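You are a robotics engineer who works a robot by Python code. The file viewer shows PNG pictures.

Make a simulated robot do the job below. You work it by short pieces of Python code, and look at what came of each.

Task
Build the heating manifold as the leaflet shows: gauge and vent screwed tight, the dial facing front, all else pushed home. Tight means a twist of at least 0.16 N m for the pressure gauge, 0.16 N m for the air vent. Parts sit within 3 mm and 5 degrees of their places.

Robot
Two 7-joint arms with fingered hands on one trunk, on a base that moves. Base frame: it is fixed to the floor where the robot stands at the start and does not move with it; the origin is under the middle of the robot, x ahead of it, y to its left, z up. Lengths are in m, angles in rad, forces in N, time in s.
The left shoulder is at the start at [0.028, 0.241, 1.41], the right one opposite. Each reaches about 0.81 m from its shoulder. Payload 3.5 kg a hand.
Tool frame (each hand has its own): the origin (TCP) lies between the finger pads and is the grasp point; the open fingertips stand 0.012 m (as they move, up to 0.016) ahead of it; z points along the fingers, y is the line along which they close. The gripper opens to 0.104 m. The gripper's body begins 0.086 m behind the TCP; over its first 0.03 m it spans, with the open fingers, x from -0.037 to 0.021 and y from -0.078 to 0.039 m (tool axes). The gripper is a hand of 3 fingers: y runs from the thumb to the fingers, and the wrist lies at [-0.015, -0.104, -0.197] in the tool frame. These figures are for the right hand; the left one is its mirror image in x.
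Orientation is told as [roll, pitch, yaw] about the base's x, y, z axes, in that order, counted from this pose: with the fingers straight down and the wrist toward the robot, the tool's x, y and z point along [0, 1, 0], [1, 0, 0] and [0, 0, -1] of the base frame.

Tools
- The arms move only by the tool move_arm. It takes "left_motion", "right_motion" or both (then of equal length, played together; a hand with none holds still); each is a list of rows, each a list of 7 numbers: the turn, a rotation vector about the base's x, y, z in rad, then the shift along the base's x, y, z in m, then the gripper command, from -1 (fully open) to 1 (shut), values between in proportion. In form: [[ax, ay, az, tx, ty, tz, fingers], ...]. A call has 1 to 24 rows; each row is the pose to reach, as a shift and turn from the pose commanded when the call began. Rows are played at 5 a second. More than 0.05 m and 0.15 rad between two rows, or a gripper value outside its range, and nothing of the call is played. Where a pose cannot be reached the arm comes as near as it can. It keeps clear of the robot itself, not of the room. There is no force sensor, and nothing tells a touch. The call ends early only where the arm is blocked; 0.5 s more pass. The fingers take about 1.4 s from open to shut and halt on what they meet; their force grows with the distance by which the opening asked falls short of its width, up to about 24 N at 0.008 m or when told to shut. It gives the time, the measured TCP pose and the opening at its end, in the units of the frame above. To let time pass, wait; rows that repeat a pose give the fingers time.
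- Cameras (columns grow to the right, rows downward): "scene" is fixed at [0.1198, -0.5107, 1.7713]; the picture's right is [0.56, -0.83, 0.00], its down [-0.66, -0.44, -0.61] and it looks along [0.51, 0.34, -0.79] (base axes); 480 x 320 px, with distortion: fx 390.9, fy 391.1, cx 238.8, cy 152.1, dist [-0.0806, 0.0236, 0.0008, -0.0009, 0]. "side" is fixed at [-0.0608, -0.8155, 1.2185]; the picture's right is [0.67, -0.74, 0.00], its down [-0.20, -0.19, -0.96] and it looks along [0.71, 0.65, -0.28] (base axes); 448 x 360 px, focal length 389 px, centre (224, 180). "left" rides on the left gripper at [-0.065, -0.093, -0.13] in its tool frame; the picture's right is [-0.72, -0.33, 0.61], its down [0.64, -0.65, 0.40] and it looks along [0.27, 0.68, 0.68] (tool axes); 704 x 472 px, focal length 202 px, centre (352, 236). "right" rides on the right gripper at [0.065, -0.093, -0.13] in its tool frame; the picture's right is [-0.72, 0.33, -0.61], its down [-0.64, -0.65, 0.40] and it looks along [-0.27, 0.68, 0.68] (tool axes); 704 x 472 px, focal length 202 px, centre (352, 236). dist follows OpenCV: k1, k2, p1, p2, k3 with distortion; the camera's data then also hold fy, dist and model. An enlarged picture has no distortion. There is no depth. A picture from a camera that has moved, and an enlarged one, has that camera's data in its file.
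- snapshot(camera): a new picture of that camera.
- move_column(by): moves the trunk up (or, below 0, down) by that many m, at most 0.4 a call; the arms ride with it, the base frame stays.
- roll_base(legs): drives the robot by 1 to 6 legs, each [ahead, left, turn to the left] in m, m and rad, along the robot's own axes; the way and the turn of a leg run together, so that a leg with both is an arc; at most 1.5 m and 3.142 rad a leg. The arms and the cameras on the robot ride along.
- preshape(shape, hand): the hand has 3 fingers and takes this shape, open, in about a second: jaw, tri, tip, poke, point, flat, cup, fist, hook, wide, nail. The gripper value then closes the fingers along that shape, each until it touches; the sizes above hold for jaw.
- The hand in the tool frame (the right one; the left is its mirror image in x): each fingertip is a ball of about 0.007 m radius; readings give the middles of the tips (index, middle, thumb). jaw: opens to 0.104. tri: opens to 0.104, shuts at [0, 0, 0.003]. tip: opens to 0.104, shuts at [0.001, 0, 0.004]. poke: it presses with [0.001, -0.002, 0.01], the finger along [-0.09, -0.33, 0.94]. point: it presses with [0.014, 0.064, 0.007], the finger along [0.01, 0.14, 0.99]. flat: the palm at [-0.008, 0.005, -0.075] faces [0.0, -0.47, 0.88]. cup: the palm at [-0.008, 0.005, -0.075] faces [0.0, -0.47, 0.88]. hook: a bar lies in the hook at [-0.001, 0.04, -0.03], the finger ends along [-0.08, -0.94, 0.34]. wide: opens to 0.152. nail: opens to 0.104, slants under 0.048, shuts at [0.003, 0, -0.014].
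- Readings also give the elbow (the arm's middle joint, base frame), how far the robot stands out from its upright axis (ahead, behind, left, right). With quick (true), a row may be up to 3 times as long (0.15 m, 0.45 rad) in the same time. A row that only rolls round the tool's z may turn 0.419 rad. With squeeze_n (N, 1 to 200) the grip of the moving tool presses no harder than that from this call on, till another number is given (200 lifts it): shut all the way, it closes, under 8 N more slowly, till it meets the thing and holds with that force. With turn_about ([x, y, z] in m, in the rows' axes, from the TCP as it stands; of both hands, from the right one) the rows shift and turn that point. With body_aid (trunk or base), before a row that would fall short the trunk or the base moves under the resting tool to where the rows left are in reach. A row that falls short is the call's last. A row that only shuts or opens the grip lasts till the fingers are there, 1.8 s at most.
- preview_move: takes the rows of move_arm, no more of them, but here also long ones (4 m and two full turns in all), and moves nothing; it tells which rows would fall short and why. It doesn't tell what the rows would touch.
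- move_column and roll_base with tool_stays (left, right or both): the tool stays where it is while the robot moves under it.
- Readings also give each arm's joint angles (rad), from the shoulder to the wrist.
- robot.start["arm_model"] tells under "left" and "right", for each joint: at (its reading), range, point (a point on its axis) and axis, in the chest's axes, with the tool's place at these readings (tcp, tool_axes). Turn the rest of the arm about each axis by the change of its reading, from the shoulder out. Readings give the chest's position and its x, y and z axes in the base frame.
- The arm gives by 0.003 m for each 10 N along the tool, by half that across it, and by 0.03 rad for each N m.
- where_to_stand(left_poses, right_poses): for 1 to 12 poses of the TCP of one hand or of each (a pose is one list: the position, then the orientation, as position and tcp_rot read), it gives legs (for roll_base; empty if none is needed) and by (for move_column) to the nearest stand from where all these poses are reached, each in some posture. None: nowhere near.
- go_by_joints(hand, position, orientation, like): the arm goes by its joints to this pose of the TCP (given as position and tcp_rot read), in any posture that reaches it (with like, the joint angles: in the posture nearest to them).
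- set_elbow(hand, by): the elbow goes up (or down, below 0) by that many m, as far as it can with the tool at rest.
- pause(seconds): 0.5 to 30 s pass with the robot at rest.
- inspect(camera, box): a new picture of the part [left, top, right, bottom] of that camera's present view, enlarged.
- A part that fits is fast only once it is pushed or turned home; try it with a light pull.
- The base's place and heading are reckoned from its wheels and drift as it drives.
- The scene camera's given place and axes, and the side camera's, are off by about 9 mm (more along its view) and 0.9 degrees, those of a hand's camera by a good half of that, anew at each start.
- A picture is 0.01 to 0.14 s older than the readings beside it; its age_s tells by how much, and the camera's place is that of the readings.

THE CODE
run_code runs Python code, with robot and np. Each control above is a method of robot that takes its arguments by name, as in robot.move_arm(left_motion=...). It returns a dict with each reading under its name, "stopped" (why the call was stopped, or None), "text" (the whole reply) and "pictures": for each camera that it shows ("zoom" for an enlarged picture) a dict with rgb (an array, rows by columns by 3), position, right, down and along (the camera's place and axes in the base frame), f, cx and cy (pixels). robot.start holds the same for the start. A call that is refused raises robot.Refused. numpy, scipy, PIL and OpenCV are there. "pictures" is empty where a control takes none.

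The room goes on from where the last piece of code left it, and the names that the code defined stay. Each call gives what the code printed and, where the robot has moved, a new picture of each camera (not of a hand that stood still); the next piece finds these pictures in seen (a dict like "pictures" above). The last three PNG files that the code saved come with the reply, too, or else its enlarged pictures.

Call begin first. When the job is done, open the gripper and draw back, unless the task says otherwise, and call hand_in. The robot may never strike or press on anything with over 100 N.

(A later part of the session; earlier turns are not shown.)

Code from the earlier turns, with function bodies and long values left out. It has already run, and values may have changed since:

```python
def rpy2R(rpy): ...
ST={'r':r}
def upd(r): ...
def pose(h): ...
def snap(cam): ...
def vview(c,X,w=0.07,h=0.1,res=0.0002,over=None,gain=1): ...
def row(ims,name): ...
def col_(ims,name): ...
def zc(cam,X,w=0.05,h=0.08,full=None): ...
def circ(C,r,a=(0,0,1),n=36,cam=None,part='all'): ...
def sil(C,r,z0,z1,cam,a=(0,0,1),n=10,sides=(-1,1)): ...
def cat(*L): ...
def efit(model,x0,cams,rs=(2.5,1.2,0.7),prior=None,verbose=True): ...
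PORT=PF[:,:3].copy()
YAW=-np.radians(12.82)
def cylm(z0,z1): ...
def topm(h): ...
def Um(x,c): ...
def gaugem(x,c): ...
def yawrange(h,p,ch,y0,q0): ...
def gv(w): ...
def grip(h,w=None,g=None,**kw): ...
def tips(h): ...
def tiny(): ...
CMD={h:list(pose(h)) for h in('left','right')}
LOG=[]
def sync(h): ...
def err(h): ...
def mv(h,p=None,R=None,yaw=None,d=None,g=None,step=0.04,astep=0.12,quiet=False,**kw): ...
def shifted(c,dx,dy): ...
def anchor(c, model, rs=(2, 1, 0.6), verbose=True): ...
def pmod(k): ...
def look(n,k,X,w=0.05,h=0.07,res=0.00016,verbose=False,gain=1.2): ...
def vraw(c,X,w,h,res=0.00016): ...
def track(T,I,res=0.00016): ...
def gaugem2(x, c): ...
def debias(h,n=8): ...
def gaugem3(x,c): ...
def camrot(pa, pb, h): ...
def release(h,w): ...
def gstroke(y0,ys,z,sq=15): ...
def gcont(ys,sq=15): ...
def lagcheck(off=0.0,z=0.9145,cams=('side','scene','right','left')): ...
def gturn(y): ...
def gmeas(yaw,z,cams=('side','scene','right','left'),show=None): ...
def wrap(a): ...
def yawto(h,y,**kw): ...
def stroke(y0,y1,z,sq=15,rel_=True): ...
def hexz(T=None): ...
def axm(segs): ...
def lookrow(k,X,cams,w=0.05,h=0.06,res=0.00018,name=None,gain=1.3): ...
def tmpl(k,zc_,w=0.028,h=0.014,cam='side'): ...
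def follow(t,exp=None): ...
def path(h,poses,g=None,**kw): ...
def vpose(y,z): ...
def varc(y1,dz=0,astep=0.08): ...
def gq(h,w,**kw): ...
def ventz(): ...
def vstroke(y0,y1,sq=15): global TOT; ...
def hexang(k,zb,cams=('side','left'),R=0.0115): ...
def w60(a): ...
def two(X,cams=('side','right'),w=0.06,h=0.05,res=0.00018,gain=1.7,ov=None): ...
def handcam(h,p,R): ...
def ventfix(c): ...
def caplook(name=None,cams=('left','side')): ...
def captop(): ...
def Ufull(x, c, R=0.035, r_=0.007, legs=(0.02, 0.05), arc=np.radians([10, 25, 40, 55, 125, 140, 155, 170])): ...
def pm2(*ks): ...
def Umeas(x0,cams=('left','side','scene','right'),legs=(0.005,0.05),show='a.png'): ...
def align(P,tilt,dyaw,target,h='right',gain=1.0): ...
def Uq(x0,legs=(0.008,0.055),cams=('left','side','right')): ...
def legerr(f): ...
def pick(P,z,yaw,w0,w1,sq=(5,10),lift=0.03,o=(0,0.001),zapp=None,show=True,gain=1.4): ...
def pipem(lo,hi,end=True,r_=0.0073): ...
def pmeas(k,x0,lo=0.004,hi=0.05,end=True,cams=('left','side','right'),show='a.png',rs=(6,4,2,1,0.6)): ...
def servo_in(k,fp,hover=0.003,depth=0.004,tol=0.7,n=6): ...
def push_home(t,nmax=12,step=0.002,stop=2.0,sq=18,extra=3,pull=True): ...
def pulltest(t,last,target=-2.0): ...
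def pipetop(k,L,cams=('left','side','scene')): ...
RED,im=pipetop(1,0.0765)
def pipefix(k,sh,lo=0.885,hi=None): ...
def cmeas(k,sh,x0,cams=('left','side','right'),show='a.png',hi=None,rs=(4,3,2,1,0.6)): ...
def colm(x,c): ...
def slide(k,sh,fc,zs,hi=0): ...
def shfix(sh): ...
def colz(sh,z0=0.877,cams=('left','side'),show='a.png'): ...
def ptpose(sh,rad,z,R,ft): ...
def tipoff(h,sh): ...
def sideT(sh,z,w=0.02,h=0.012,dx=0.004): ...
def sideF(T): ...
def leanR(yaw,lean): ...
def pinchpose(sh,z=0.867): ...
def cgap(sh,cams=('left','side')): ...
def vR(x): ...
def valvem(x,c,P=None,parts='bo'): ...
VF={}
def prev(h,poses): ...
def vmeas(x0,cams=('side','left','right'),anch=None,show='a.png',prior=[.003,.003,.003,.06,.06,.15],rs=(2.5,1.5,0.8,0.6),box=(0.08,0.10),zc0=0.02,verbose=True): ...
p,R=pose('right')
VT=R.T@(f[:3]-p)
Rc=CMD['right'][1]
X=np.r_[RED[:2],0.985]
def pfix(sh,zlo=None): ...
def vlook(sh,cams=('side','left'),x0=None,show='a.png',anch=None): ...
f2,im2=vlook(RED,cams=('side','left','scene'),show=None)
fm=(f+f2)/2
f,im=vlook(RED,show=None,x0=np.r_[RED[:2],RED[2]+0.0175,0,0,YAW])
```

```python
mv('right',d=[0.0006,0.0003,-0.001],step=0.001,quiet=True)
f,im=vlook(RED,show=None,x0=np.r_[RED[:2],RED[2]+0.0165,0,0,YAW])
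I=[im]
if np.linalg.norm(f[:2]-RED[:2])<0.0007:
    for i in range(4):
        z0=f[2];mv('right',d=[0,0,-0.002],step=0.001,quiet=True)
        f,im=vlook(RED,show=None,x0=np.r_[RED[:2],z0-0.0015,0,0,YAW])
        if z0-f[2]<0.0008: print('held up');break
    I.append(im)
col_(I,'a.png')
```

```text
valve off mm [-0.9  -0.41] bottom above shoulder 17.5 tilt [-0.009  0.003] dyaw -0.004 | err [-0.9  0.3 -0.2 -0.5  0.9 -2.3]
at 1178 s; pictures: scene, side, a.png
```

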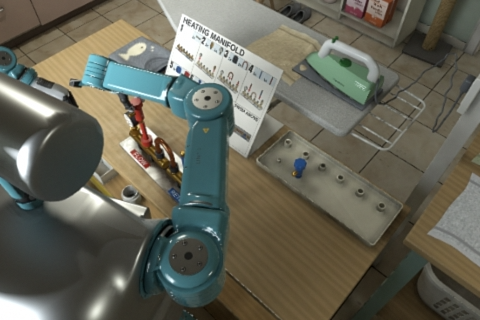

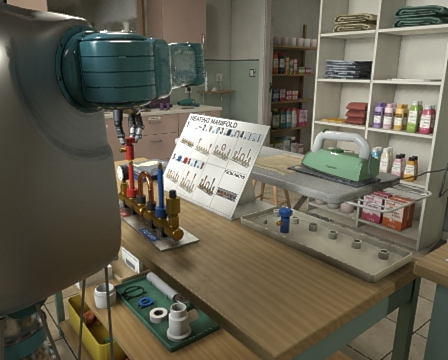

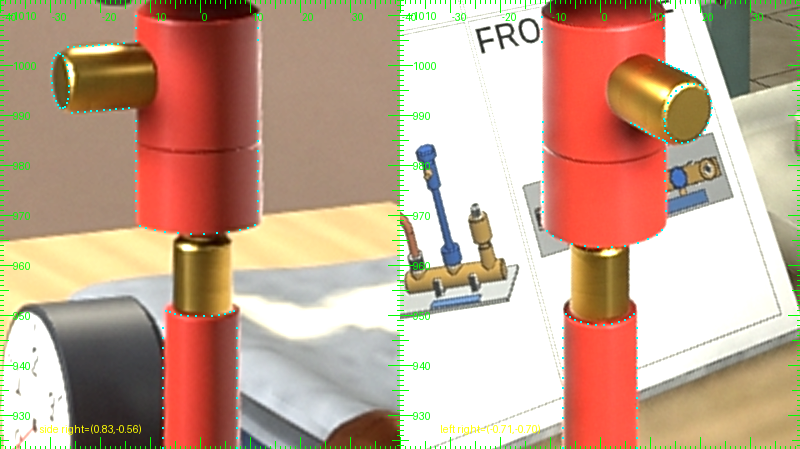

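```python
mv('right',d=[0.0002,0.0001,-0.0012],step=0.001,quiet=True)
f,im=vlook(RED,show=None,x0=np.r_[RED[:2],RED[2]+0.016,0,0,YAW])
I=[im]
if np.linalg.norm(f[:2]-RED[:2])<0.0009:
    for i in range(4):
        z0=f[2];mv('right',d=[0,0,-0.002],step=0.001,quiet=True)
        f,im=vlook(RED,show=None,x0=np.r_[RED[:2],z0-0.0015,0,0,YAW])
        if z0-f[2]<0.0008: print('held up');break
    I.append(im)
col_(I,'a.png')
```

```text
valve off mm [ 0.44 -0.66] bottom above shoulder 15.2 tilt [-0.008 -0.   ] dyaw -0.012 | err [ 0.1  0.6 -0.7 -0.5  0.9 -2.3]
valve off mm [ 0.58 -0.73] bottom above shoulder 13.8 tilt [-0.009  0.001] dyaw -0.009 | err [ 0.1 -0.1  1.  -0.5  0.9 -2.3]
valve off mm [ 0.19 -0.59] bottom above shoulder 11.5 tilt [-0.017  0.004] dyaw 0.002 | err [ 0.5 -0.1  0.1 -0.5  0.9 -2.3]
valve off mm [ 0.26 -0.53] bottom above shoulder 10.2 tilt [-0.016  0.004] dyaw 0.005 | err [ 0.1 -0.1  0.9 -0.5  0.9 -2.3]
valve off mm [ 0.23 -0.5 ] bottom above shoulder 8.2 tilt [-0.013  0.005] dyaw 0.005 | err [ 0.6  0.   0.2  1.4  1.5 -2.3]
at 1181 s; pictures: scene, right, side, a.png
```

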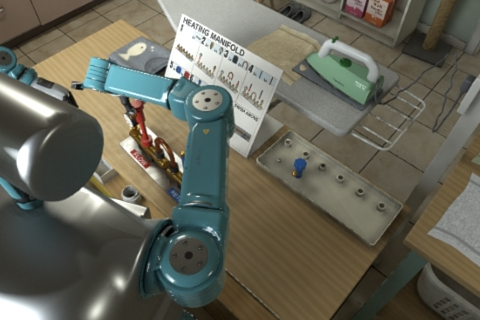

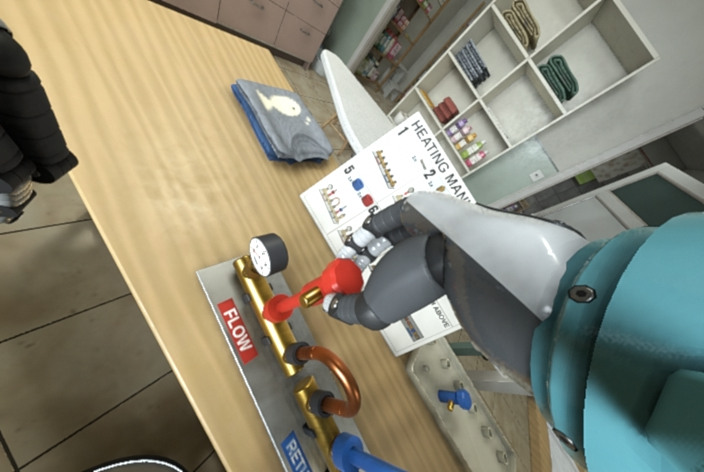

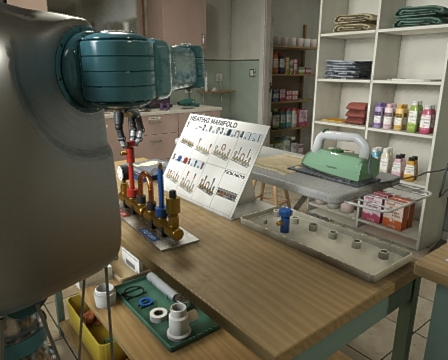

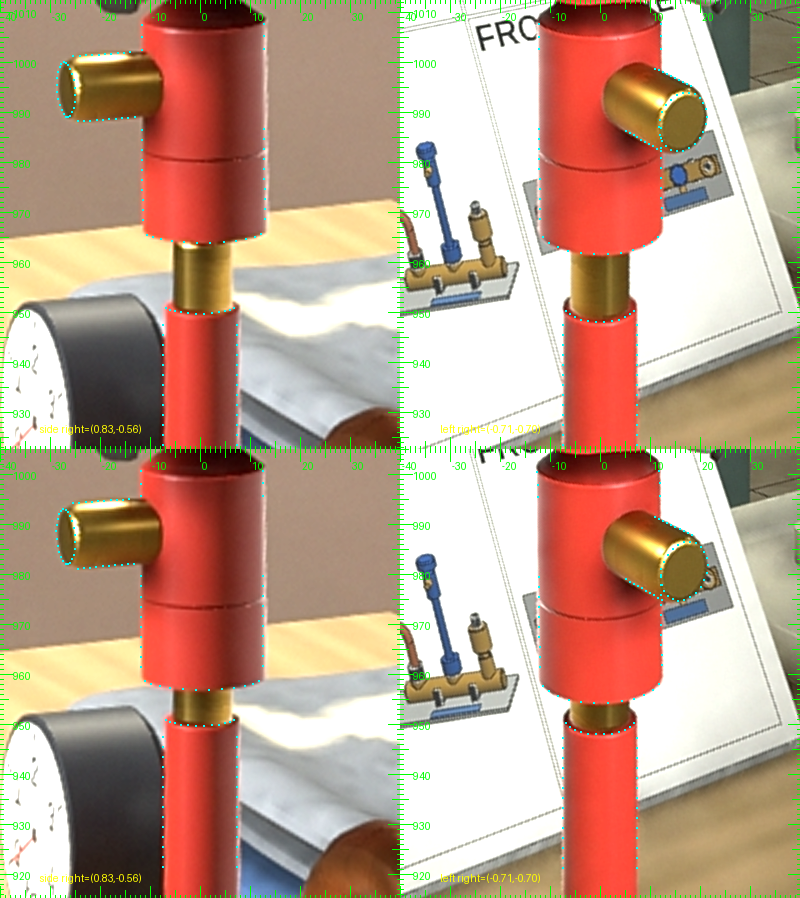

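```python
def fixcams(sh,cams=('side','left')):
    X=np.r_[sh[:2],sh[2]+0.005];L=[]
    for n in cams:
        full=snap(n);c=anchor(zc(n,X,0.08,0.12,full=full),pfix(sh),verbose=False);L.append((n,X,full,c))
    return L
def vfollow(FC,sh,x0):
    cs=[]
    for n,X,full,c0 in FC:
        c=zc(n,X,0.08,0.12,full=full)
        for k in ('position','right','down','along'): c[k]=c0[k]
        cs.append(c)
    m=lambda x,c: valvem(x,c,None,'bo')
    f=efit(m,x0,cs,prior=[.003,.003,.003,.06,.06,.15],rs=(2.2,1.4,0.8,0.6),verbose=False)
    print('valve off',((f[:2]-sh[:2])*1000).round(2),'above shoulder %.2f'%((f[2]-sh[2])*1000),'tilt',f[3:5].round(3),'dyaw %.3f'%(f[5]-YAW),'| cmd z %.4f'%CMD['right'][0][2],'err',err('right').round(1))
    return f,row([vview(c,X+[0,0,0.015],0.08,0.1,0.0002,gain=1.4,over=np.vstack([m(f,c)[0],pfix(sh)(c)[0]])) for c in cs],None)
FC=fixcams(RED)
f,im=vfollow(FC,RED,f)
p,R=CMD['right']
align(f[:3],f[3:5]*0.6,f[5]-YAW,np.r_[RED[:2],f[2]-0.001])
f,im=vfollow(FC,RED,f-np.r_[0,0,0.001,0,0,0])
for i in range(7):
    z0=f[2];mv('right',d=[0,0,-0.0018],step=0.0009,quiet=True)
    f,im=vfollow(FC,RED,f-np.r_[0,0,0.0009,0,0,0])
    if err('right')[2]>2.2: break
row([im],'a.png');print(ST['r']['right_fingertips'])
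```

```text
valve off [ 0.29 -0.57] above shoulder 8.18 tilt [-0.013  0.004] dyaw 0.003 | cmd z 1.0171 err [ 0.6  0.   0.2  1.4  1.5 -2.3]
right cmd [0.5838 0.1434 1.0161] [-0.002 -0.004  0.275] err [ 0.1 -0.1 -0.3 -3.5 -3.4 -1.1] w 0.028
valve off [-0.06 -0.77] above shoulder 7.12 tilt [-0.011 -0.003] dyaw 0.007 | cmd z 1.0161 err [ 0.1 -0.1 -0.3 -3.5 -3.4 -1.1]
valve off [ 0.58 -0.37] above shoulder 4.63 tilt [-0.009 -0.005] dyaw 0.001 | cmd z 1.0143 err [ 1.4 -0.3 -1.3 -3.5 -3.4 -1.1]
valve off [-0.28 -0.2 ] above shoulder 3.59 tilt [-0.01 -0.01] dyaw -0.032 | cmd z 1.0125 err [-0.7 -0.4  0.4 -3.5 -3.4 -1.1]
valve off [-0.25 -0.24] above shoulder 1.01 tilt [-0.011 -0.013] dyaw -0.031 | cmd z 1.0107 err [-0.9  0.1 -2.3 -3.5 -3.4 -1.1]
valve off [-0.21 -0.32] above shoulder -0.36 tilt [-0.006 -0.017] dyaw -0.029 | cmd z 1.0089 err [ 0.8  0.3 -0.3 -1.6 -2.9 -1.1]
valve off [-0.01 -0.1 ] above shoulder -0.32 tilt [ 0.005 -0.004] dyaw -0.006 | cmd z 1.0071 err [ 1.2  0.   1.4 -1.3 -3.9 -3.1]
valve off [0.21 0.09] above shoulder -0.22 tilt [-0.    -0.002] dyaw -0.004 | cmd z 1.0053 err [ 0.8 -1.5  3.1 -1.6 -2.9 -3.1]
[[0.0087, 0.0212, 0.0033], [-0.0088, 0.0211, 0.0045], [-0.0009, -0.0236, 0.0028]]
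at 1185 s; pictures: scene, right, side, a.png
```

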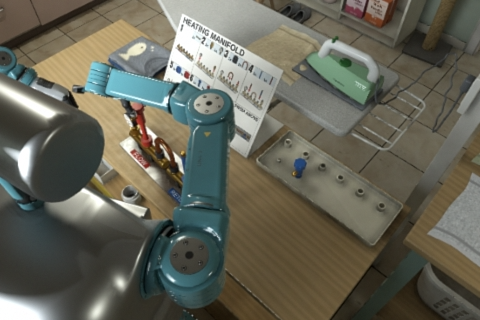

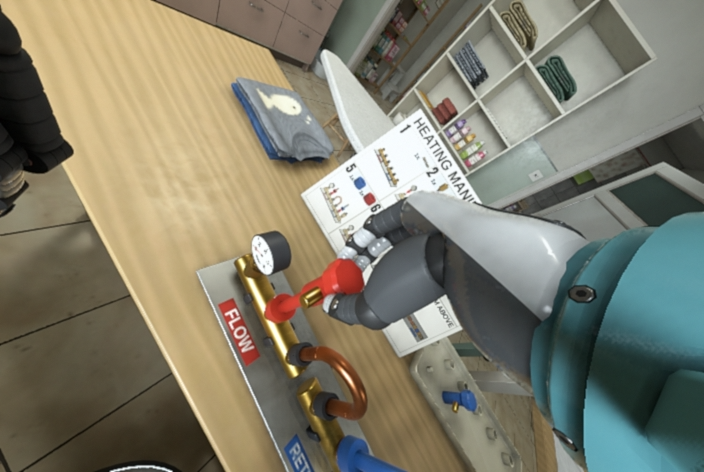

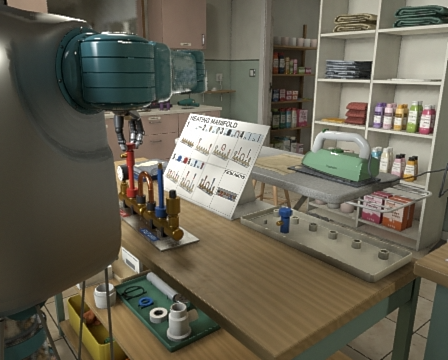

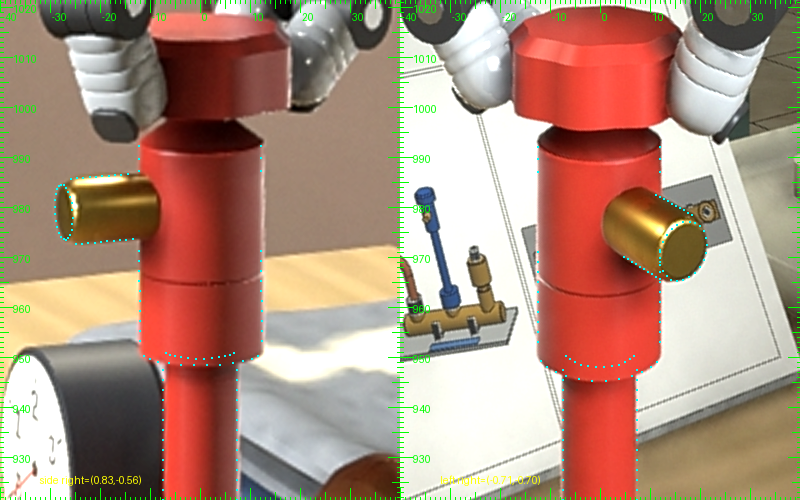

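```python
gq('right',0.0,squeeze_n=18)
for i in range(2):
    mv('right',d=[0,0,-0.001],step=0.0005,quiet=True);f,im=vfollow(FC,RED,f)
I=[im];zs=f[2]
for i in range(8):
    ez=err('right')[2];d=min(0.003,max(0.0008,(ez+2.0)/1000*0.6))
    mv('right',d=[0,0,d],step=0.001,quiet=True);f,im=vfollow(FC,RED,f)
    if f[2]-zs>0.0008: print('LOOSE');break
    if err('right')[2]<-2.0: break
I.append(im);col_(I,'a.png');print(ST['r']['right_fingertips'])
```

```text
valve off [0.2 0.2] above shoulder -0.26 tilt [-0.     0.002] dyaw -0.002 | cmd z 1.0043 err [ 0.7 -1.5  3.6 -1.3 -3.9 -1.1]
valve off [0.32 0.33] above shoulder -0.27 tilt [-0.001  0.003] dyaw 0.002 | cmd z 1.0033 err [-0.8  0.2  4.4 -1.3 -3.9 -3.1]
valve off [0.06 0.11] above shoulder -0.23 tilt [0.    0.001] dyaw 0.001 | cmd z 1.0063 err [-1.3  0.   1.7 -1.6 -2.9 -3.1]
valve off [-0.02 -0.08] above shoulder -0.20 tilt [-0.001 -0.   ] dyaw -0.004 | cmd z 1.0085 err [-0.3  0.   0.2 -2.6 -3.2 -0.1]
valve off [-0.13 -0.3 ] above shoulder -0.13 tilt [-0.002  0.001] dyaw -0.003 | cmd z 1.0098 err [-0.3  0.  -0.8 -2.6 -3.2 -0.1]
valve off [-0.2  -0.21] above shoulder -0.15 tilt [-0.002  0.002] dyaw -0.005 | cmd z 1.0106 err [-0.3  0.2 -1.5 -2.6 -3.2 -0.1]
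valve off [-0.21 -0.23] above shoulder -0.13 tilt [-0.002  0.002] dyaw -0.004 | cmd z 1.0114 err [-0.5 -0.8 -2.  -4.3 -0.6  0.9]
[[0.0072, 0.0213, 0.0038], [-0.0078, 0.021, 0.0043], [0.0004, -0.0223, 0.0033]]
at 1190 s; pictures: scene, side, a.png
```

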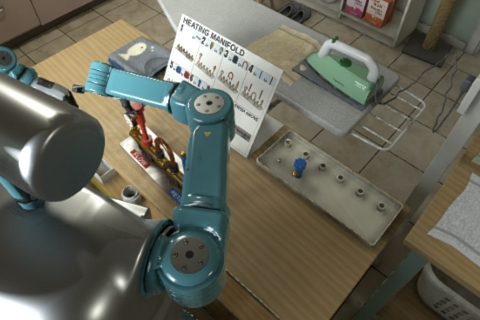

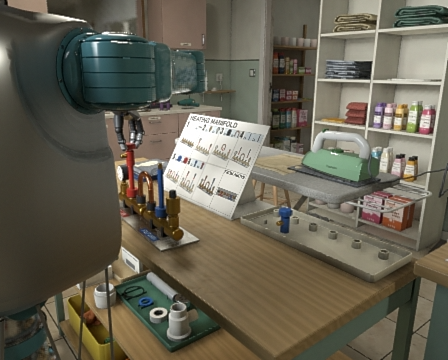

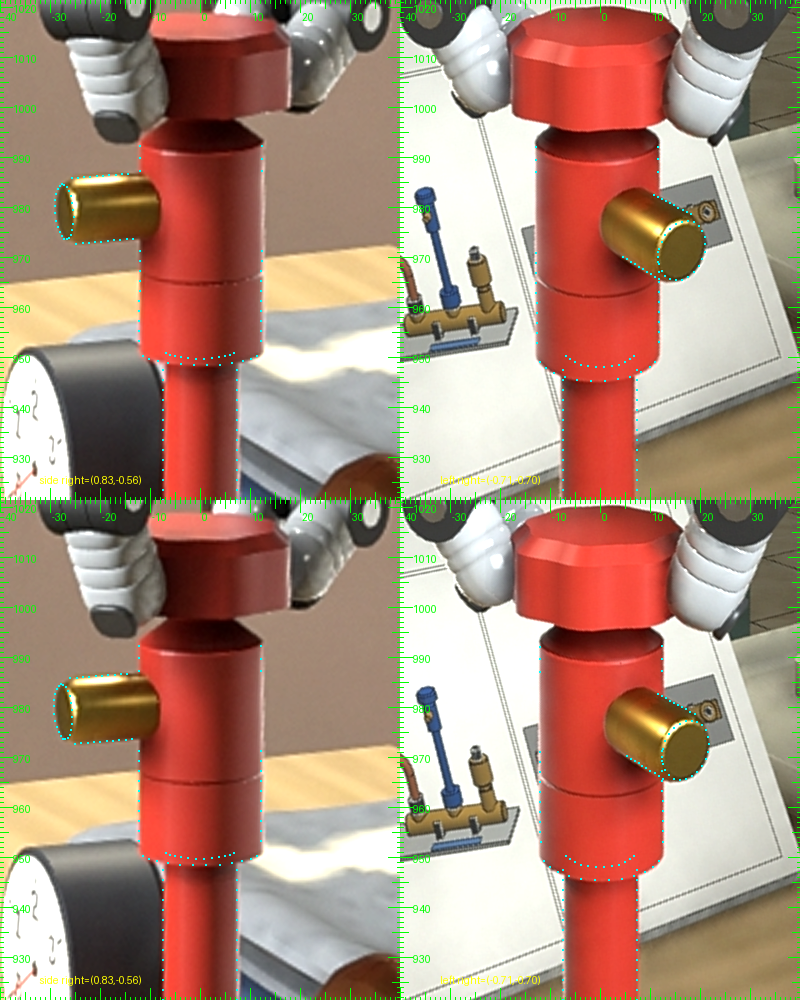

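```python
mv('right',d=[0,0,-0.0035],step=0.001,quiet=True)
gq('right',0.042,squeeze_n=6);gq('right',0.052,squeeze_n=6);print(ST['r']['right_grip_width'])
mv('right',d=[0,0,0.025],step=0.006,quiet=True)
mv('right',d=[0,0,0.03],step=0.015,quiet=True)
f,im=vfollow(FC,RED,f);VRED=f.copy();row([im],'a.png')
mv('right',[0.63,0.10,1.07],step=0.03,quiet=True)
mv('right',[0.68,-0.1,1.07],yaw=0.3,step=0.03,quiet=True)
mv('right',[0.72,-0.25,1.0],step=0.03,quiet=True)
PV=VF['bluevalve'][:2]
R_=rpy2R([0,0,0.3]);T_=np.r_[PV,0]
mv('right',T_+[0,0,0.93],step=0.02)
X=np.r_[PV,0.83];cs=[zc(n,X,0.08,0.08) for n in ('side','left')]
fb=efit(lambda y,c: valvem([y[0],y[1],y[2],0,0,y[3]],c),[*PV,0.805,-0.158],cs,prior=[.003,.003,.003,.2],rs=(2.5,1.5,0.8,0.6))
```

```text
0.0499
valve off [ 0.12 -0.05] above shoulder -0.47 tilt [-0.011 -0.006] dyaw -0.036 | cmd z 1.0629 err [ 1.7  0.9 -0.   2.4  1.3 -1.1]
right cmd [ 0.7692 -0.2876  0.93  ] [0.  0.  0.3] err [-0.3 -0.8  1.  -0.2  4.1 -1. ] w 0.0501
fit [ 0.7688 -0.2878  0.805  -0.1654] n 161 / 164 med mm 0.12 inl 0.83
at 1202 s; pictures: scene, right, side, a.png
```

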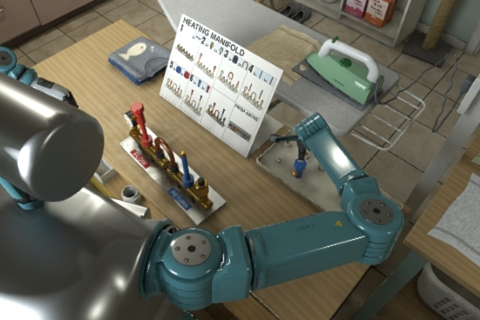

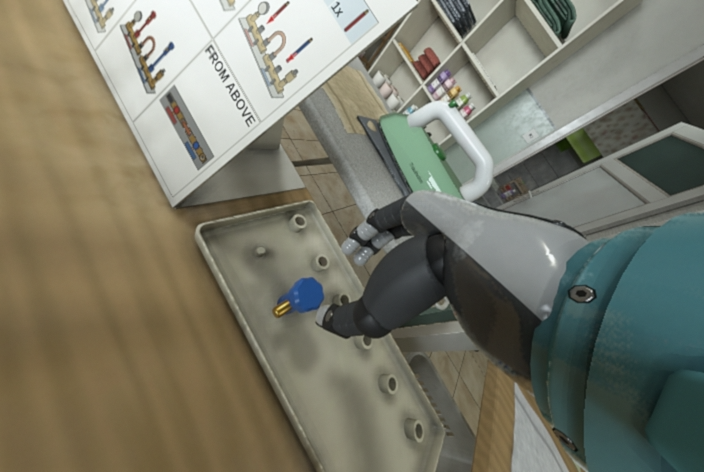

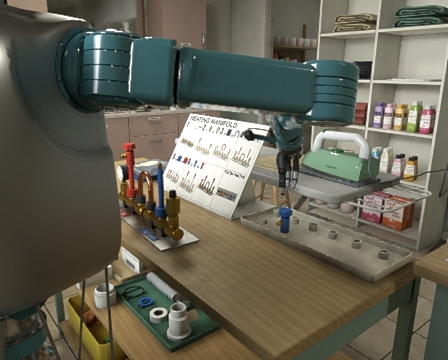

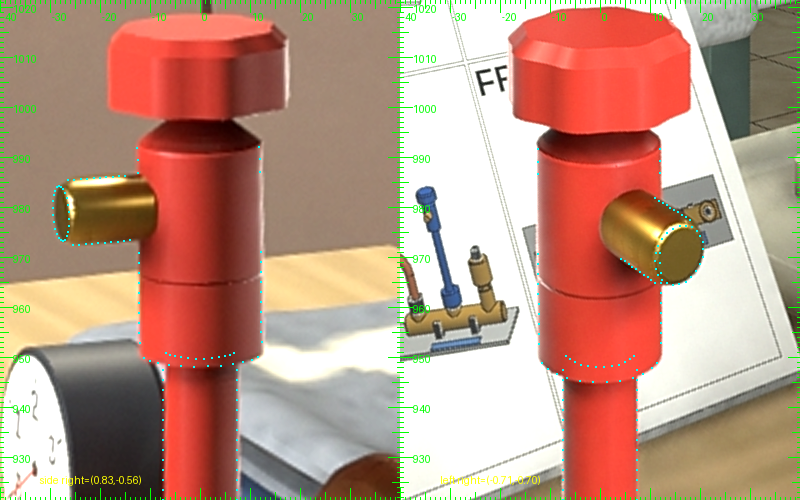

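```python
def pfix2(sh):
    B=np.r_[sh[:2],0]
    return lambda c: cat(sil(B,0.0073,0.897,sh[2]-0.012,c,n=18),circ([*sh[:2],0.8771],0.0171,cam=c,part='near',n=30),circ([*sh[:2],0.8557],0.0171,cam=c,part='near',n=30))
def vfinal(sh,cams=('side','left','scene'),show='a.png',x0=None):
    cs=[];cl=[]
    for n in cams:
        full=snap(n)
        c1=zc(n,np.r_[sh[:2],(0.85+sh[2])/2],0.05,sh[2]-0.84,full=full);c1a=anchor(c1,pfix2(sh),verbose=False)
        c=zc(n,np.r_[sh[:2],sh[2]+0.02],0.08,0.11,full=full);c['position']=c['position']+c1a['position']-c1['position'];cs.append(c)
    m=lambda x,c: valvem(x,c,None,'bo')
    f=efit(m,np.r_[sh[:3],0,0,YAW] if x0 is None else x0,cs,prior=[.003,.003,.003,.06,.06,.15],rs=(2.2,1.4,0.8,0.6),verbose=False)
    print('valve off',((f[:2]-sh[:2])*1000).round(2),'above shoulder %.2f'%((f[2]-sh[2])*1000),'tilt',f[3:5].round(3),'dyaw %.3f'%(f[5]-YAW))
    return f,row([vview(c,np.r_[sh[:2],sh[2]+0.02],0.08,0.1,0.0002,gain=1.4,over=np.vstack([m(f,c)[0],pfix2(sh)(c)[0]])) for c in cs],show)
vfinal(RED,('side','left'),None);vfinal(RED,('scene','left'),None);f,_=vfinal(RED)
```

```text
valve off [ 0.2 -0.1] above shoulder -0.86 tilt [-0.013 -0.006] dyaw -0.036
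valve off [-0.09  0.16] above shoulder -0.62 tilt [-0.018 -0.009] dyaw -0.031
valve off [0.09 0.1 ] above shoulder -0.85 tilt [-0.011 -0.005] dyaw -0.033
at 1202 s; pictures: a.png
```

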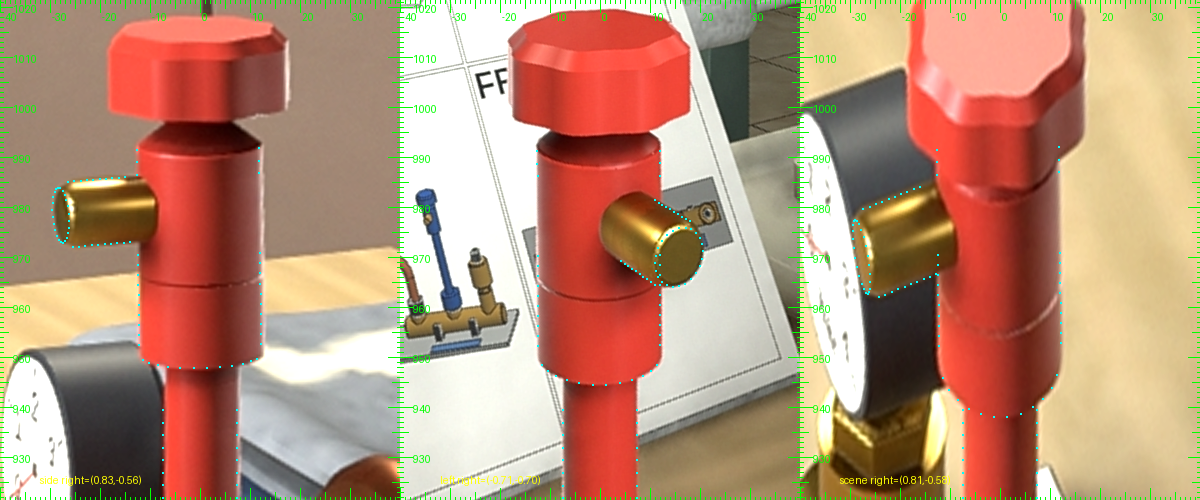

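```python
mv('right',[0.72,-0.25,1.0],step=0.03,quiet=True)
mv('right',[0.68,-0.1,1.07],step=0.03,quiet=True)
mv('right',[0.63,0.10,1.07],yaw=0.276,step=0.03,quiet=True)
GR=np.r_[RED[:2],1.0085]+np.array([-0.0003,0.0003,0])
mv('right',GR+[0,0,0.05],step=0.02,quiet=True)
mv('right',GR+[0,0,0.012],step=0.012,quiet=True);e1=err('right')
mv('right',GR+[0,0,0.005],step=0.006,quiet=True);e2=err('right');print(e1.round(1),e2.round(1))
mv('right',GR-(e1+e2)[:3]/2000*0.6,step=0.005)
f,im0=vfollow(FC,RED,VRED)
gq('right',0.040,squeeze_n=3);upd(robot.pause(seconds=0.5));print(ST['r']['right_grip_width'],ST['r']['right_fingertips'])
f,im=vfollow(FC,RED,f)
grip('right',g=1.0,squeeze_n=3);upd(robot.pause(seconds=0.5));f,im=vfollow(FC,RED,f)
grip('right',g=1.0,squeeze_n=7);f,im=vfollow(FC,RED,f)
col_([im0,im],'a.png')
```

```text
[-0.7  0.9 -0.7  1.2 -0.7  3. ] [ 0.3  0.8 -0.3 -0.7 -1.2  3. ]
right cmd [0.5838 0.1428 1.0088] [0.    0.    0.276] err [ 0.3  1.2 -1.7 -0.7 -1.2  2. ] w 0.0501
valve off [ 0.11 -0.12] above shoulder -0.47 tilt [-0.013 -0.005] dyaw -0.036 | cmd z 1.0088 err [ 0.3  1.2 -1.7 -0.7 -1.2  2. ]
0.0407 [[0.0079, 0.0269, 0.0042], [-0.0082, 0.0272, 0.0049], [0.0005, -0.0279, 0.0028]]
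valve off [ 0.11 -0.04] above shoulder -0.47 tilt [-0.013 -0.005] dyaw -0.034 | cmd z 1.0088 err [-0.   1.4 -1.6  1.2 -0.7  3. ]
right grip 0.032 [[0.0085, 0.0235, 0.0031], [-0.0095, 0.0219, 0.0049], [0.0012, -0.0235, 0.003]] [0.5838, 0.1441, 1.0071] [-0.001, -0.001, 0.279] [] None
valve off [ 0.03 -0.08] above shoulder -0.46 tilt [-0.013 -0.005] dyaw -0.054 | cmd z 1.0088 err [ 0.1  1.4 -1.7 -0.7 -1.2  2. ]
right grip 0.0288 [[0.0082, 0.0217, 0.0033], [-0.0093, 0.0207, 0.0042], [0.0016, -0.0228, 0.0034]] [0.5839, 0.1442, 1.0074] [0.001, -0.001, 0.279] [] None
valve off [-0.01 -0.06] above shoulder -0.52 tilt [-0.011 -0.005] dyaw -0.062 | cmd z 1.0088 err [ 0.1  1.4 -1.4  1.2 -0.7  3. ]
at 1215 s; pictures: scene, right, side, a.png
```

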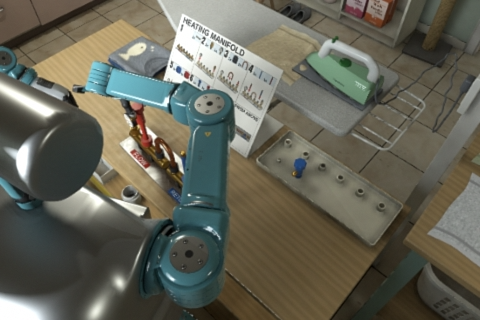

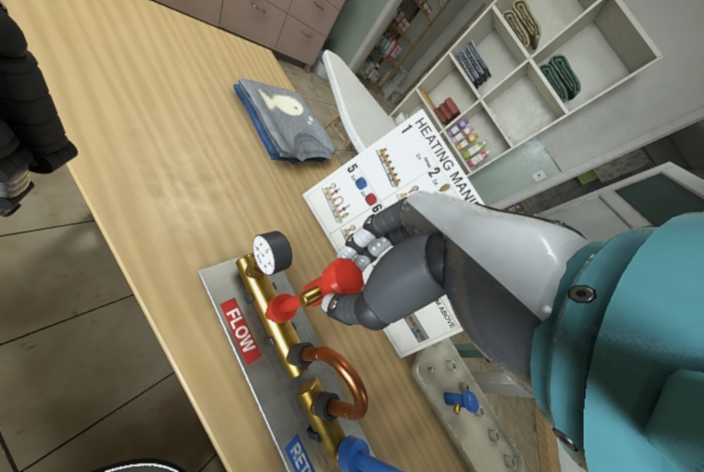

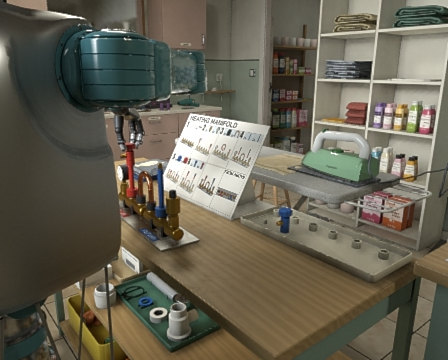

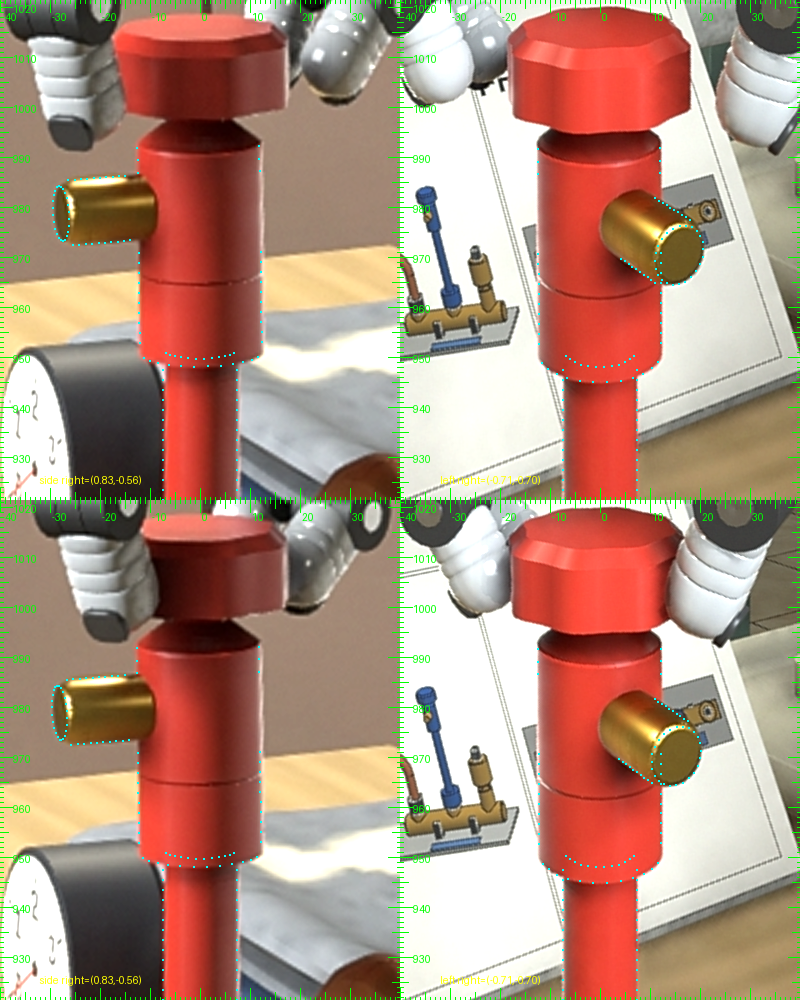

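```python
grip('right',g=1.0,squeeze_n=12);f,im=vfollow(FC,RED,f);zs=f[2]
for i in range(4):
    mv('right',d=[0,0,0.001],step=0.001,quiet=True);f,im=vfollow(FC,RED,f)
    if f[2]-zs>0.0008: print('LOOSE');break
    if err('right')[2]<-3.2: break
row([im],'a.png')
```

```text
right grip 0.028 [[0.0083, 0.0198, 0.0043], [-0.0093, 0.0207, 0.0042], [0.0016, -0.0228, 0.0034]] [0.5838, 0.1441, 1.0072] [0.001, -0.001, 0.279] [] None
valve off [0.07 0.01] above shoulder -0.50 tilt [-0.014 -0.001] dyaw -0.058 | cmd z 1.0088 err [-0.   1.3 -1.6  1.2 -0.7  3. ]
valve off [ 0.28 -0.01] above shoulder 0.33 tilt [-0.013 -0.015] dyaw -0.060 | cmd z 1.0098 err [-0.2  1.2 -2.2  1.2 -0.7  3. ]
LOOSE
at 1216 s; pictures: scene, side, a.png
```

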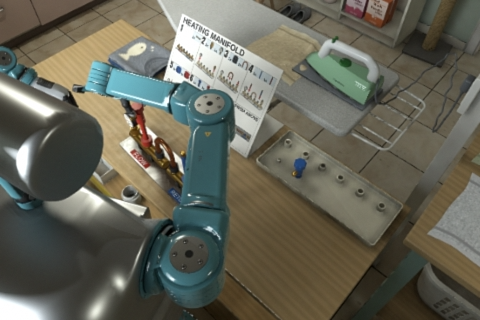

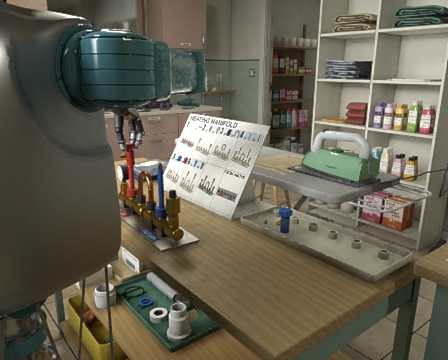

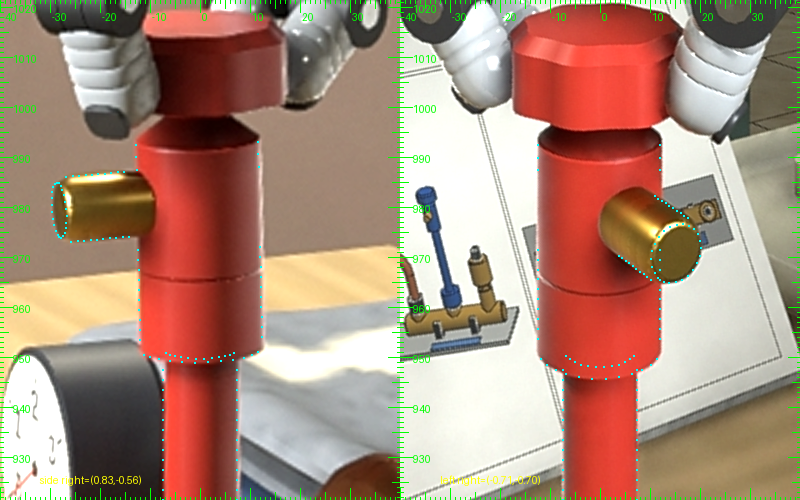

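```python
mv('right',d=[0,0,0.001],step=0.001,quiet=True);f,im=vfollow(FC,RED,f+np.r_[0,0,0.001,0,0,0])
align(f[:3],f[3:5]*0.7,f[5]-YAW,np.r_[RED[:2],f[2]])
f,im=vfollow(FC,RED,f+np.r_[0,0,0,0,0,0.05])
for i in range(9):
    mv('right',d=[0,0,-0.001],step=0.001,quiet=True);f,im=vfollow(FC,RED,f-np.r_[0,0,0.0003,0,0,0])
    if err('right')[2]>3.0: break
row([im],'a.png');print(ST['r']['right_fingertips'])
```

```text
valve off [ 0.62 -0.36] above shoulder 1.31 tilt [-0.005 -0.012] dyaw -0.056 | cmd z 1.0108 err [-0.   0.3 -1.2  1.2 -0.7  3. ]
right cmd [0.5837 0.143  1.0108] [0.006 0.007 0.332] err [ 1.   0.  -0.7  2.6  0.   1. ] w 0.0285
valve off [-0.24 -0.14] above shoulder 2.02 tilt [-0.003 -0.004] dyaw 0.000 | cmd z 1.0108 err [ 1.   0.  -0.7  2.6  0.   1. ]
valve off [-0.25 -0.12] above shoulder 1.02 tilt [-0.    -0.004] dyaw -0.004 | cmd z 1.0098 err [-0.2 -0.5 -0.9  2.6  0.   1. ]
valve off [-0.17 -0.16] above shoulder -0.23 tilt [ 0.001 -0.002] dyaw -0.000 | cmd z 1.0088 err [ 1.1 -0.3 -1.4  2.6  0.   1. ]
valve off [-0.12 -0.17] above shoulder -0.31 tilt [-0.001 -0.003] dyaw 0.000 | cmd z 1.0078 err [ 1.1 -0.3 -0.5  4.5  0.7  1. ]
valve off [ 0.11 -0.06] above shoulder -0.53 tilt [-0.002 -0.009] dyaw -0.003 | cmd z 1.0068 err [ 1.1 -0.2  0.1  4.5  0.7  1. ]
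valve off [-0.04 -0.05] above shoulder -0.35 tilt [ 0.002 -0.001] dyaw 0.001 | cmd z 1.0058 err [ 0.8  0.3  1.   5.2 -1.2  1. ]
valve off [ 0.02 -0.09] above shoulder -0.13 tilt [ 0.001 -0.   ] dyaw 0.003 | cmd z 1.0048 err [ 0.8  0.3  2.1  5.2 -1.2  1. ]
valve off [0.19 0.32] above shoulder -0.28 tilt [-0.001  0.003] dyaw -0.000 | cmd z 1.0038 err [ 1.   0.6  2.9  5.2 -1.2  1. ]
valve off [0.25 0.29] above shoulder -0.24 tilt [-0.003  0.   ] dyaw 0.004 | cmd z 1.0028 err [ 1.1  0.7  3.8  5.2 -1.2  1. ]
[[0.0085, 0.0211, 0.0033], [-0.0088, 0.021, 0.0047], [0.0012, -0.0234, 0.0029]]
at 1221 s; pictures: scene, right, side, a.png
```

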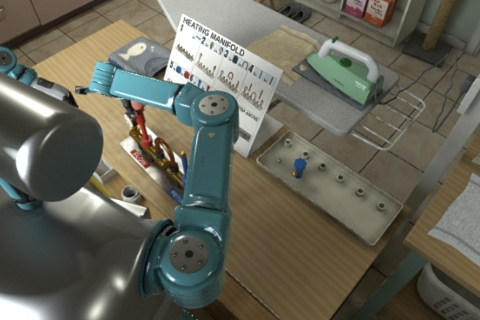

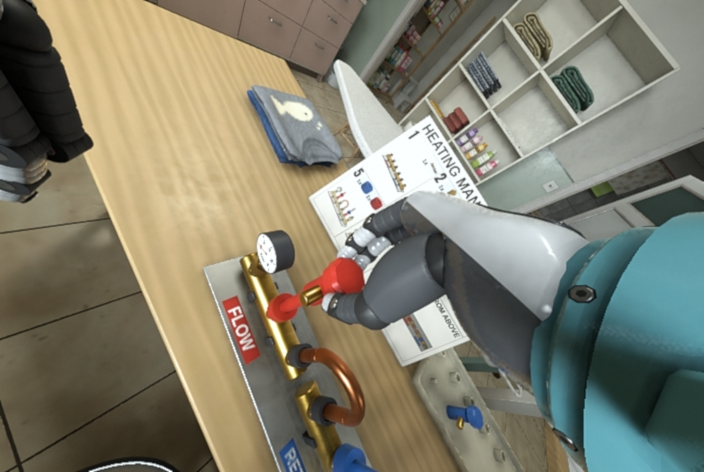

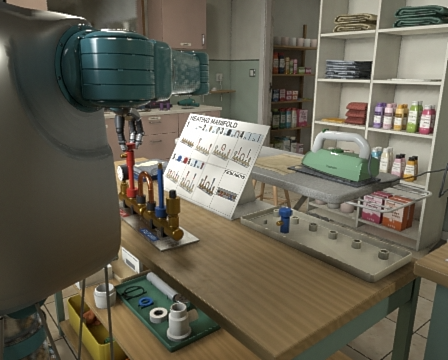

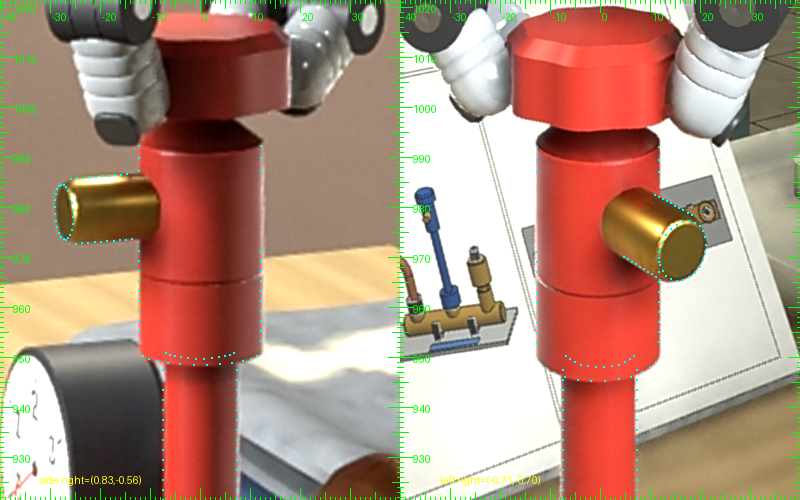

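```python
for dz in (0.002,0.002,0.0015,0.0015):
    mv('right',d=[0,0,dz],step=0.001,quiet=True);f,im=vfollow(FC,RED,f)
print('-- wait');upd(robot.pause(seconds=1.0));f,im=vfollow(FC,RED,f)
print('-- back to a slight push')
mv('right',d=[0,0,-0.0028],step=0.001,quiet=True);f,im=vfollow(FC,RED,f)
for sq in (8,5,3,1.5):
    print('-- squeeze',sq);gq('right',0.0,squeeze_n=sq);upd(robot.pause(seconds=0.5));print(ST['r']['right_grip_width']);f,im=vfollow(FC,RED,f)
print('-- open');gq('right',0.042);f,im=vfollow(FC,RED,f);print(ST['r']['right_grip_width'])
gq('right',0.052);f,im=vfollow(FC,RED,f);print(ST['r']['right_grip_width'])
row([im],'a.png')
```

```text
valve off [0.31 0.34] above shoulder -0.23 tilt [-0.003  0.   ] dyaw 0.004 | cmd z 1.0048 err [ 1.1  0.6  1.8  5.2 -1.2  1. ]
valve off [0.15 0.12] above shoulder -0.22 tilt [-0.001  0.002] dyaw 0.000 | cmd z 1.0068 err [1.1 0.6 0.1 4.5 0.7 1. ]
valve off [-0.04  0.01] above shoulder -0.22 tilt [-0.001  0.003] dyaw -0.002 | cmd z 1.0083 err [ 1.   0.7 -1.1  2.6  0.   1. ]
valve off [-0.09 -0.16] above shoulder -0.15 tilt [-0.002  0.001] dyaw 0.002 | cmd z 1.0098 err [ 1.4 -0.2 -2.3  1.3  0.6 -0. ]
-- wait
valve off [-0.1   0.02] above shoulder -0.21 tilt [-0.002  0.005] dyaw -0.000 | cmd z 1.0098 err [ 1.3  0.1 -2.2  1.3  0.6 -0. ]
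-- back to a slight push
valve off [-0.02  0.01] above shoulder -0.22 tilt [-0.002  0.003] dyaw -0.000 | cmd z 1.0070 err [ 1.2 -0.1  0.3  2.9 -0.9  1. ]
-- squeeze 8
0.0292
valve off [0.02 0.  ] above shoulder -0.16 tilt [-0.002  0.001] dyaw 0.002 | cmd z 1.0070 err [ 1.1  0.1  0.2  2.9 -0.9  1. ]
-- squeeze 5
0.0289
valve off [ 0.03 -0.04] above shoulder -0.15 tilt [-0.002  0.001] dyaw 0.005 | cmd z 1.0070 err [ 1.2  0.2  0.4  3.3 -1.9  1. ]
-- squeeze 3
0.0288
valve off [-0.   -0.04] above shoulder -0.17 tilt [-0.002  0.001] dyaw 0.004 | cmd z 1.0070 err [ 1.3  0.1  0.3  3.3 -1.9  1. ]
-- squeeze 1.5
0.0311
valve off [-0.01  0.02] above shoulder -0.20 tilt [-0.002  0.002] dyaw 0.002 | cmd z 1.0070 err [ 0.4  0.1  0.7  1.  -1.6  1. ]
-- open
valve off [ 0.08 -0.13] above shoulder -0.17 tilt [0.003 0.004] dyaw -0.003 | cmd z 1.0070 err [ 1.3 -0.2 -0.4  2.9 -0.9  1. ]
0.0403
valve off [ 0.08 -0.17] above shoulder -0.15 tilt [0.001 0.004] dyaw -0.001 | cmd z 1.0070 err [ 1.5 -0.3 -0.2  2.9 -0.9  1. ]
0.0498
at 1231 s; pictures: scene, right, side, a.png
```

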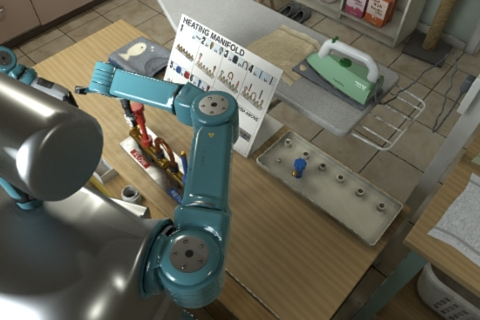

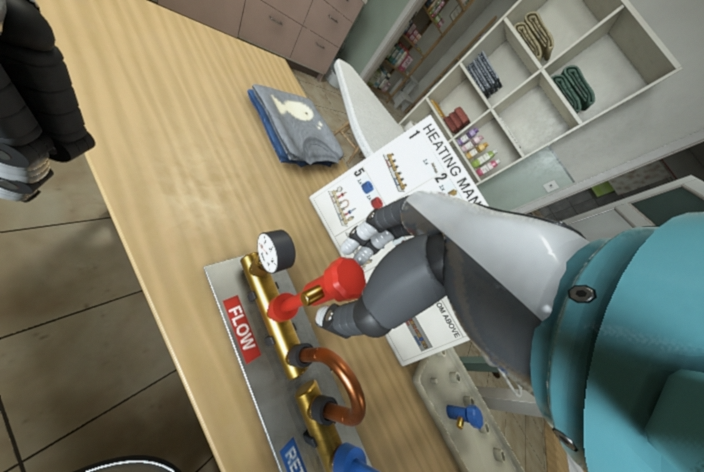

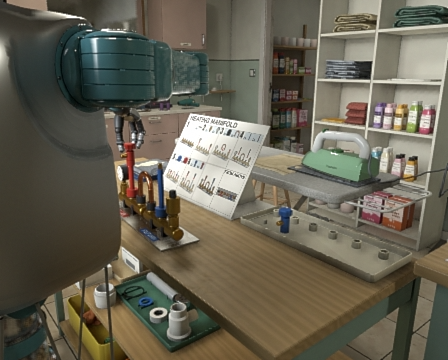

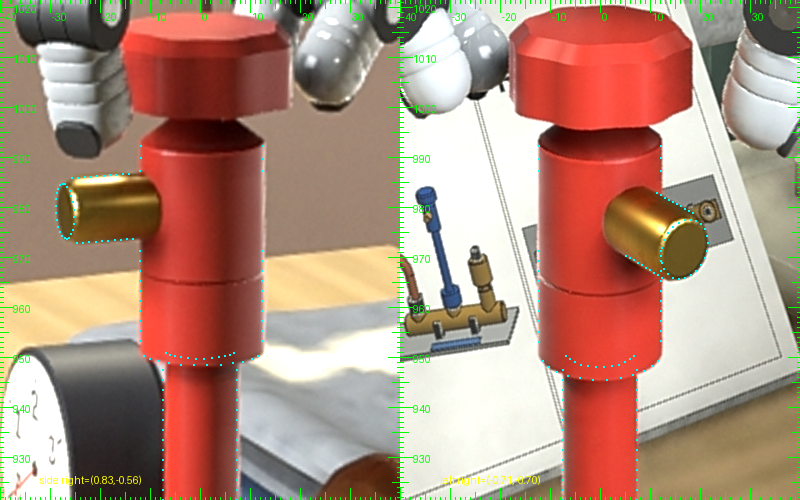

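```python
mv('right',d=[0,0,0.025],step=0.006,quiet=True)
mv('right',d=[0,0,0.03],step=0.015,quiet=True)
f,im=vfollow(FC,RED,f);VRED=f.copy()
PU=(np.array(PORT[2])+np.array(PORT[3]))/2
seenp=set()
for l in LOG:
    if l[0]=='right':
        for nm,P in (('U',PU),('cap',PORT[5])):
            if np.linalg.norm(l[1][:2]-P[:2])<0.006:
                k=(nm,float(round(l[1][2],3)),float(round(l[2][2],1)))
                if k not in seenp and l[1][2]<0.96: seenp.add(k);print(k,end=' ')
X=np.r_[PU[:2],0.91]
row([vview(zc(n,X,0.1,0.12),X,0.11,0.11,0.00022,gain=1.4) for n in ('side','left','right')],'a.png')
```

```text
valve off [ 0.11 -0.17] above shoulder -0.11 tilt [0.002 0.   ] dyaw -0.002 | cmd z 1.0620 err [-0.7  0.6  0.5  1.  -1.6  1. ]
('cap', 0.928, 1.2) ('cap', 0.925, 1.2) ('cap', 0.92, 1.2) ('cap', 0.919, 1.2) ('cap', 0.917, 1.2) ('cap', 0.916, 1.2) ('cap', 0.914, 1.2) ('cap', 0.913, 1.2) ('cap', 0.911, 1.2) ('cap', 0.91, 1.2) ('cap', 0.909, -0.4) ('cap', 0.912, 2.3) ('cap', 0.911, 0.4) ('cap', 0.911, -0.4) ('cap', 0.911, 2.4) ('cap', 0.91, 0.5) ('cap', 0.91, -0.1) ('cap', 0.91, 2.4) ('cap', 0.909, 0.5) ('cap', 0.909, -0.1) ('cap', 0.909, 2.4) ('cap', 0.908, -0.1) ('cap', 0.908, 2.4) ('cap', 0.908, 0.5) ('cap', 0.907, 0.5) ('cap', 0.907, -0.1) ('cap', 0.907, 2.4) ('cap', 0.907, 2.2) ('cap', 0.907, 1.9) ('cap', 0.907, 1.6) ('cap', 0.907, 1.3) ('cap', 0.907, 1.0) ('cap', 0.907, 0.7) ('cap', 0.907, 0.4) ('cap', 0.907, 1.2) ('cap', 0.907, 1.1) ('cap', 0.907, 0.9) ('cap', 0.954, 0.1) ('cap', 0.95, 0.1) ('cap', 0.948, 0.1) ('cap', 0.946, 0.1) ('cap', 0.944, 0.1) ('cap', 0.942, 0.1) ('cap', 0.94, 0.1) ('cap', 0.939, 0.1) ('cap', 0.937, 0.1) ('cap', 0.936, 0.1) ('cap', 0.934, 0.1) ('cap', 0.938, 0.1) ('cap', 0.935, 0.1) ('U', 0.958, -0.2) ('U', 0.956, -0.2) ('U', 0.954, -0.2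) ('U', 0.952, -0.2) ('U', 0.95, -0.2) ('U', 0.948, -0.2) ('U', 0.946, -0.2) ('U', 0.944, -0.2) ('U', 0.943, -0.2) ('U', 0.942, -0.2) ('U', 0.941, -0.2) ('U', 0.94, -0.2) ('U', 0.945, -0.2) ('U', 0.947, -0.2) ('U', 0.949, -0.2)
at 1233 s; pictures: scene, right, side, a.png
```

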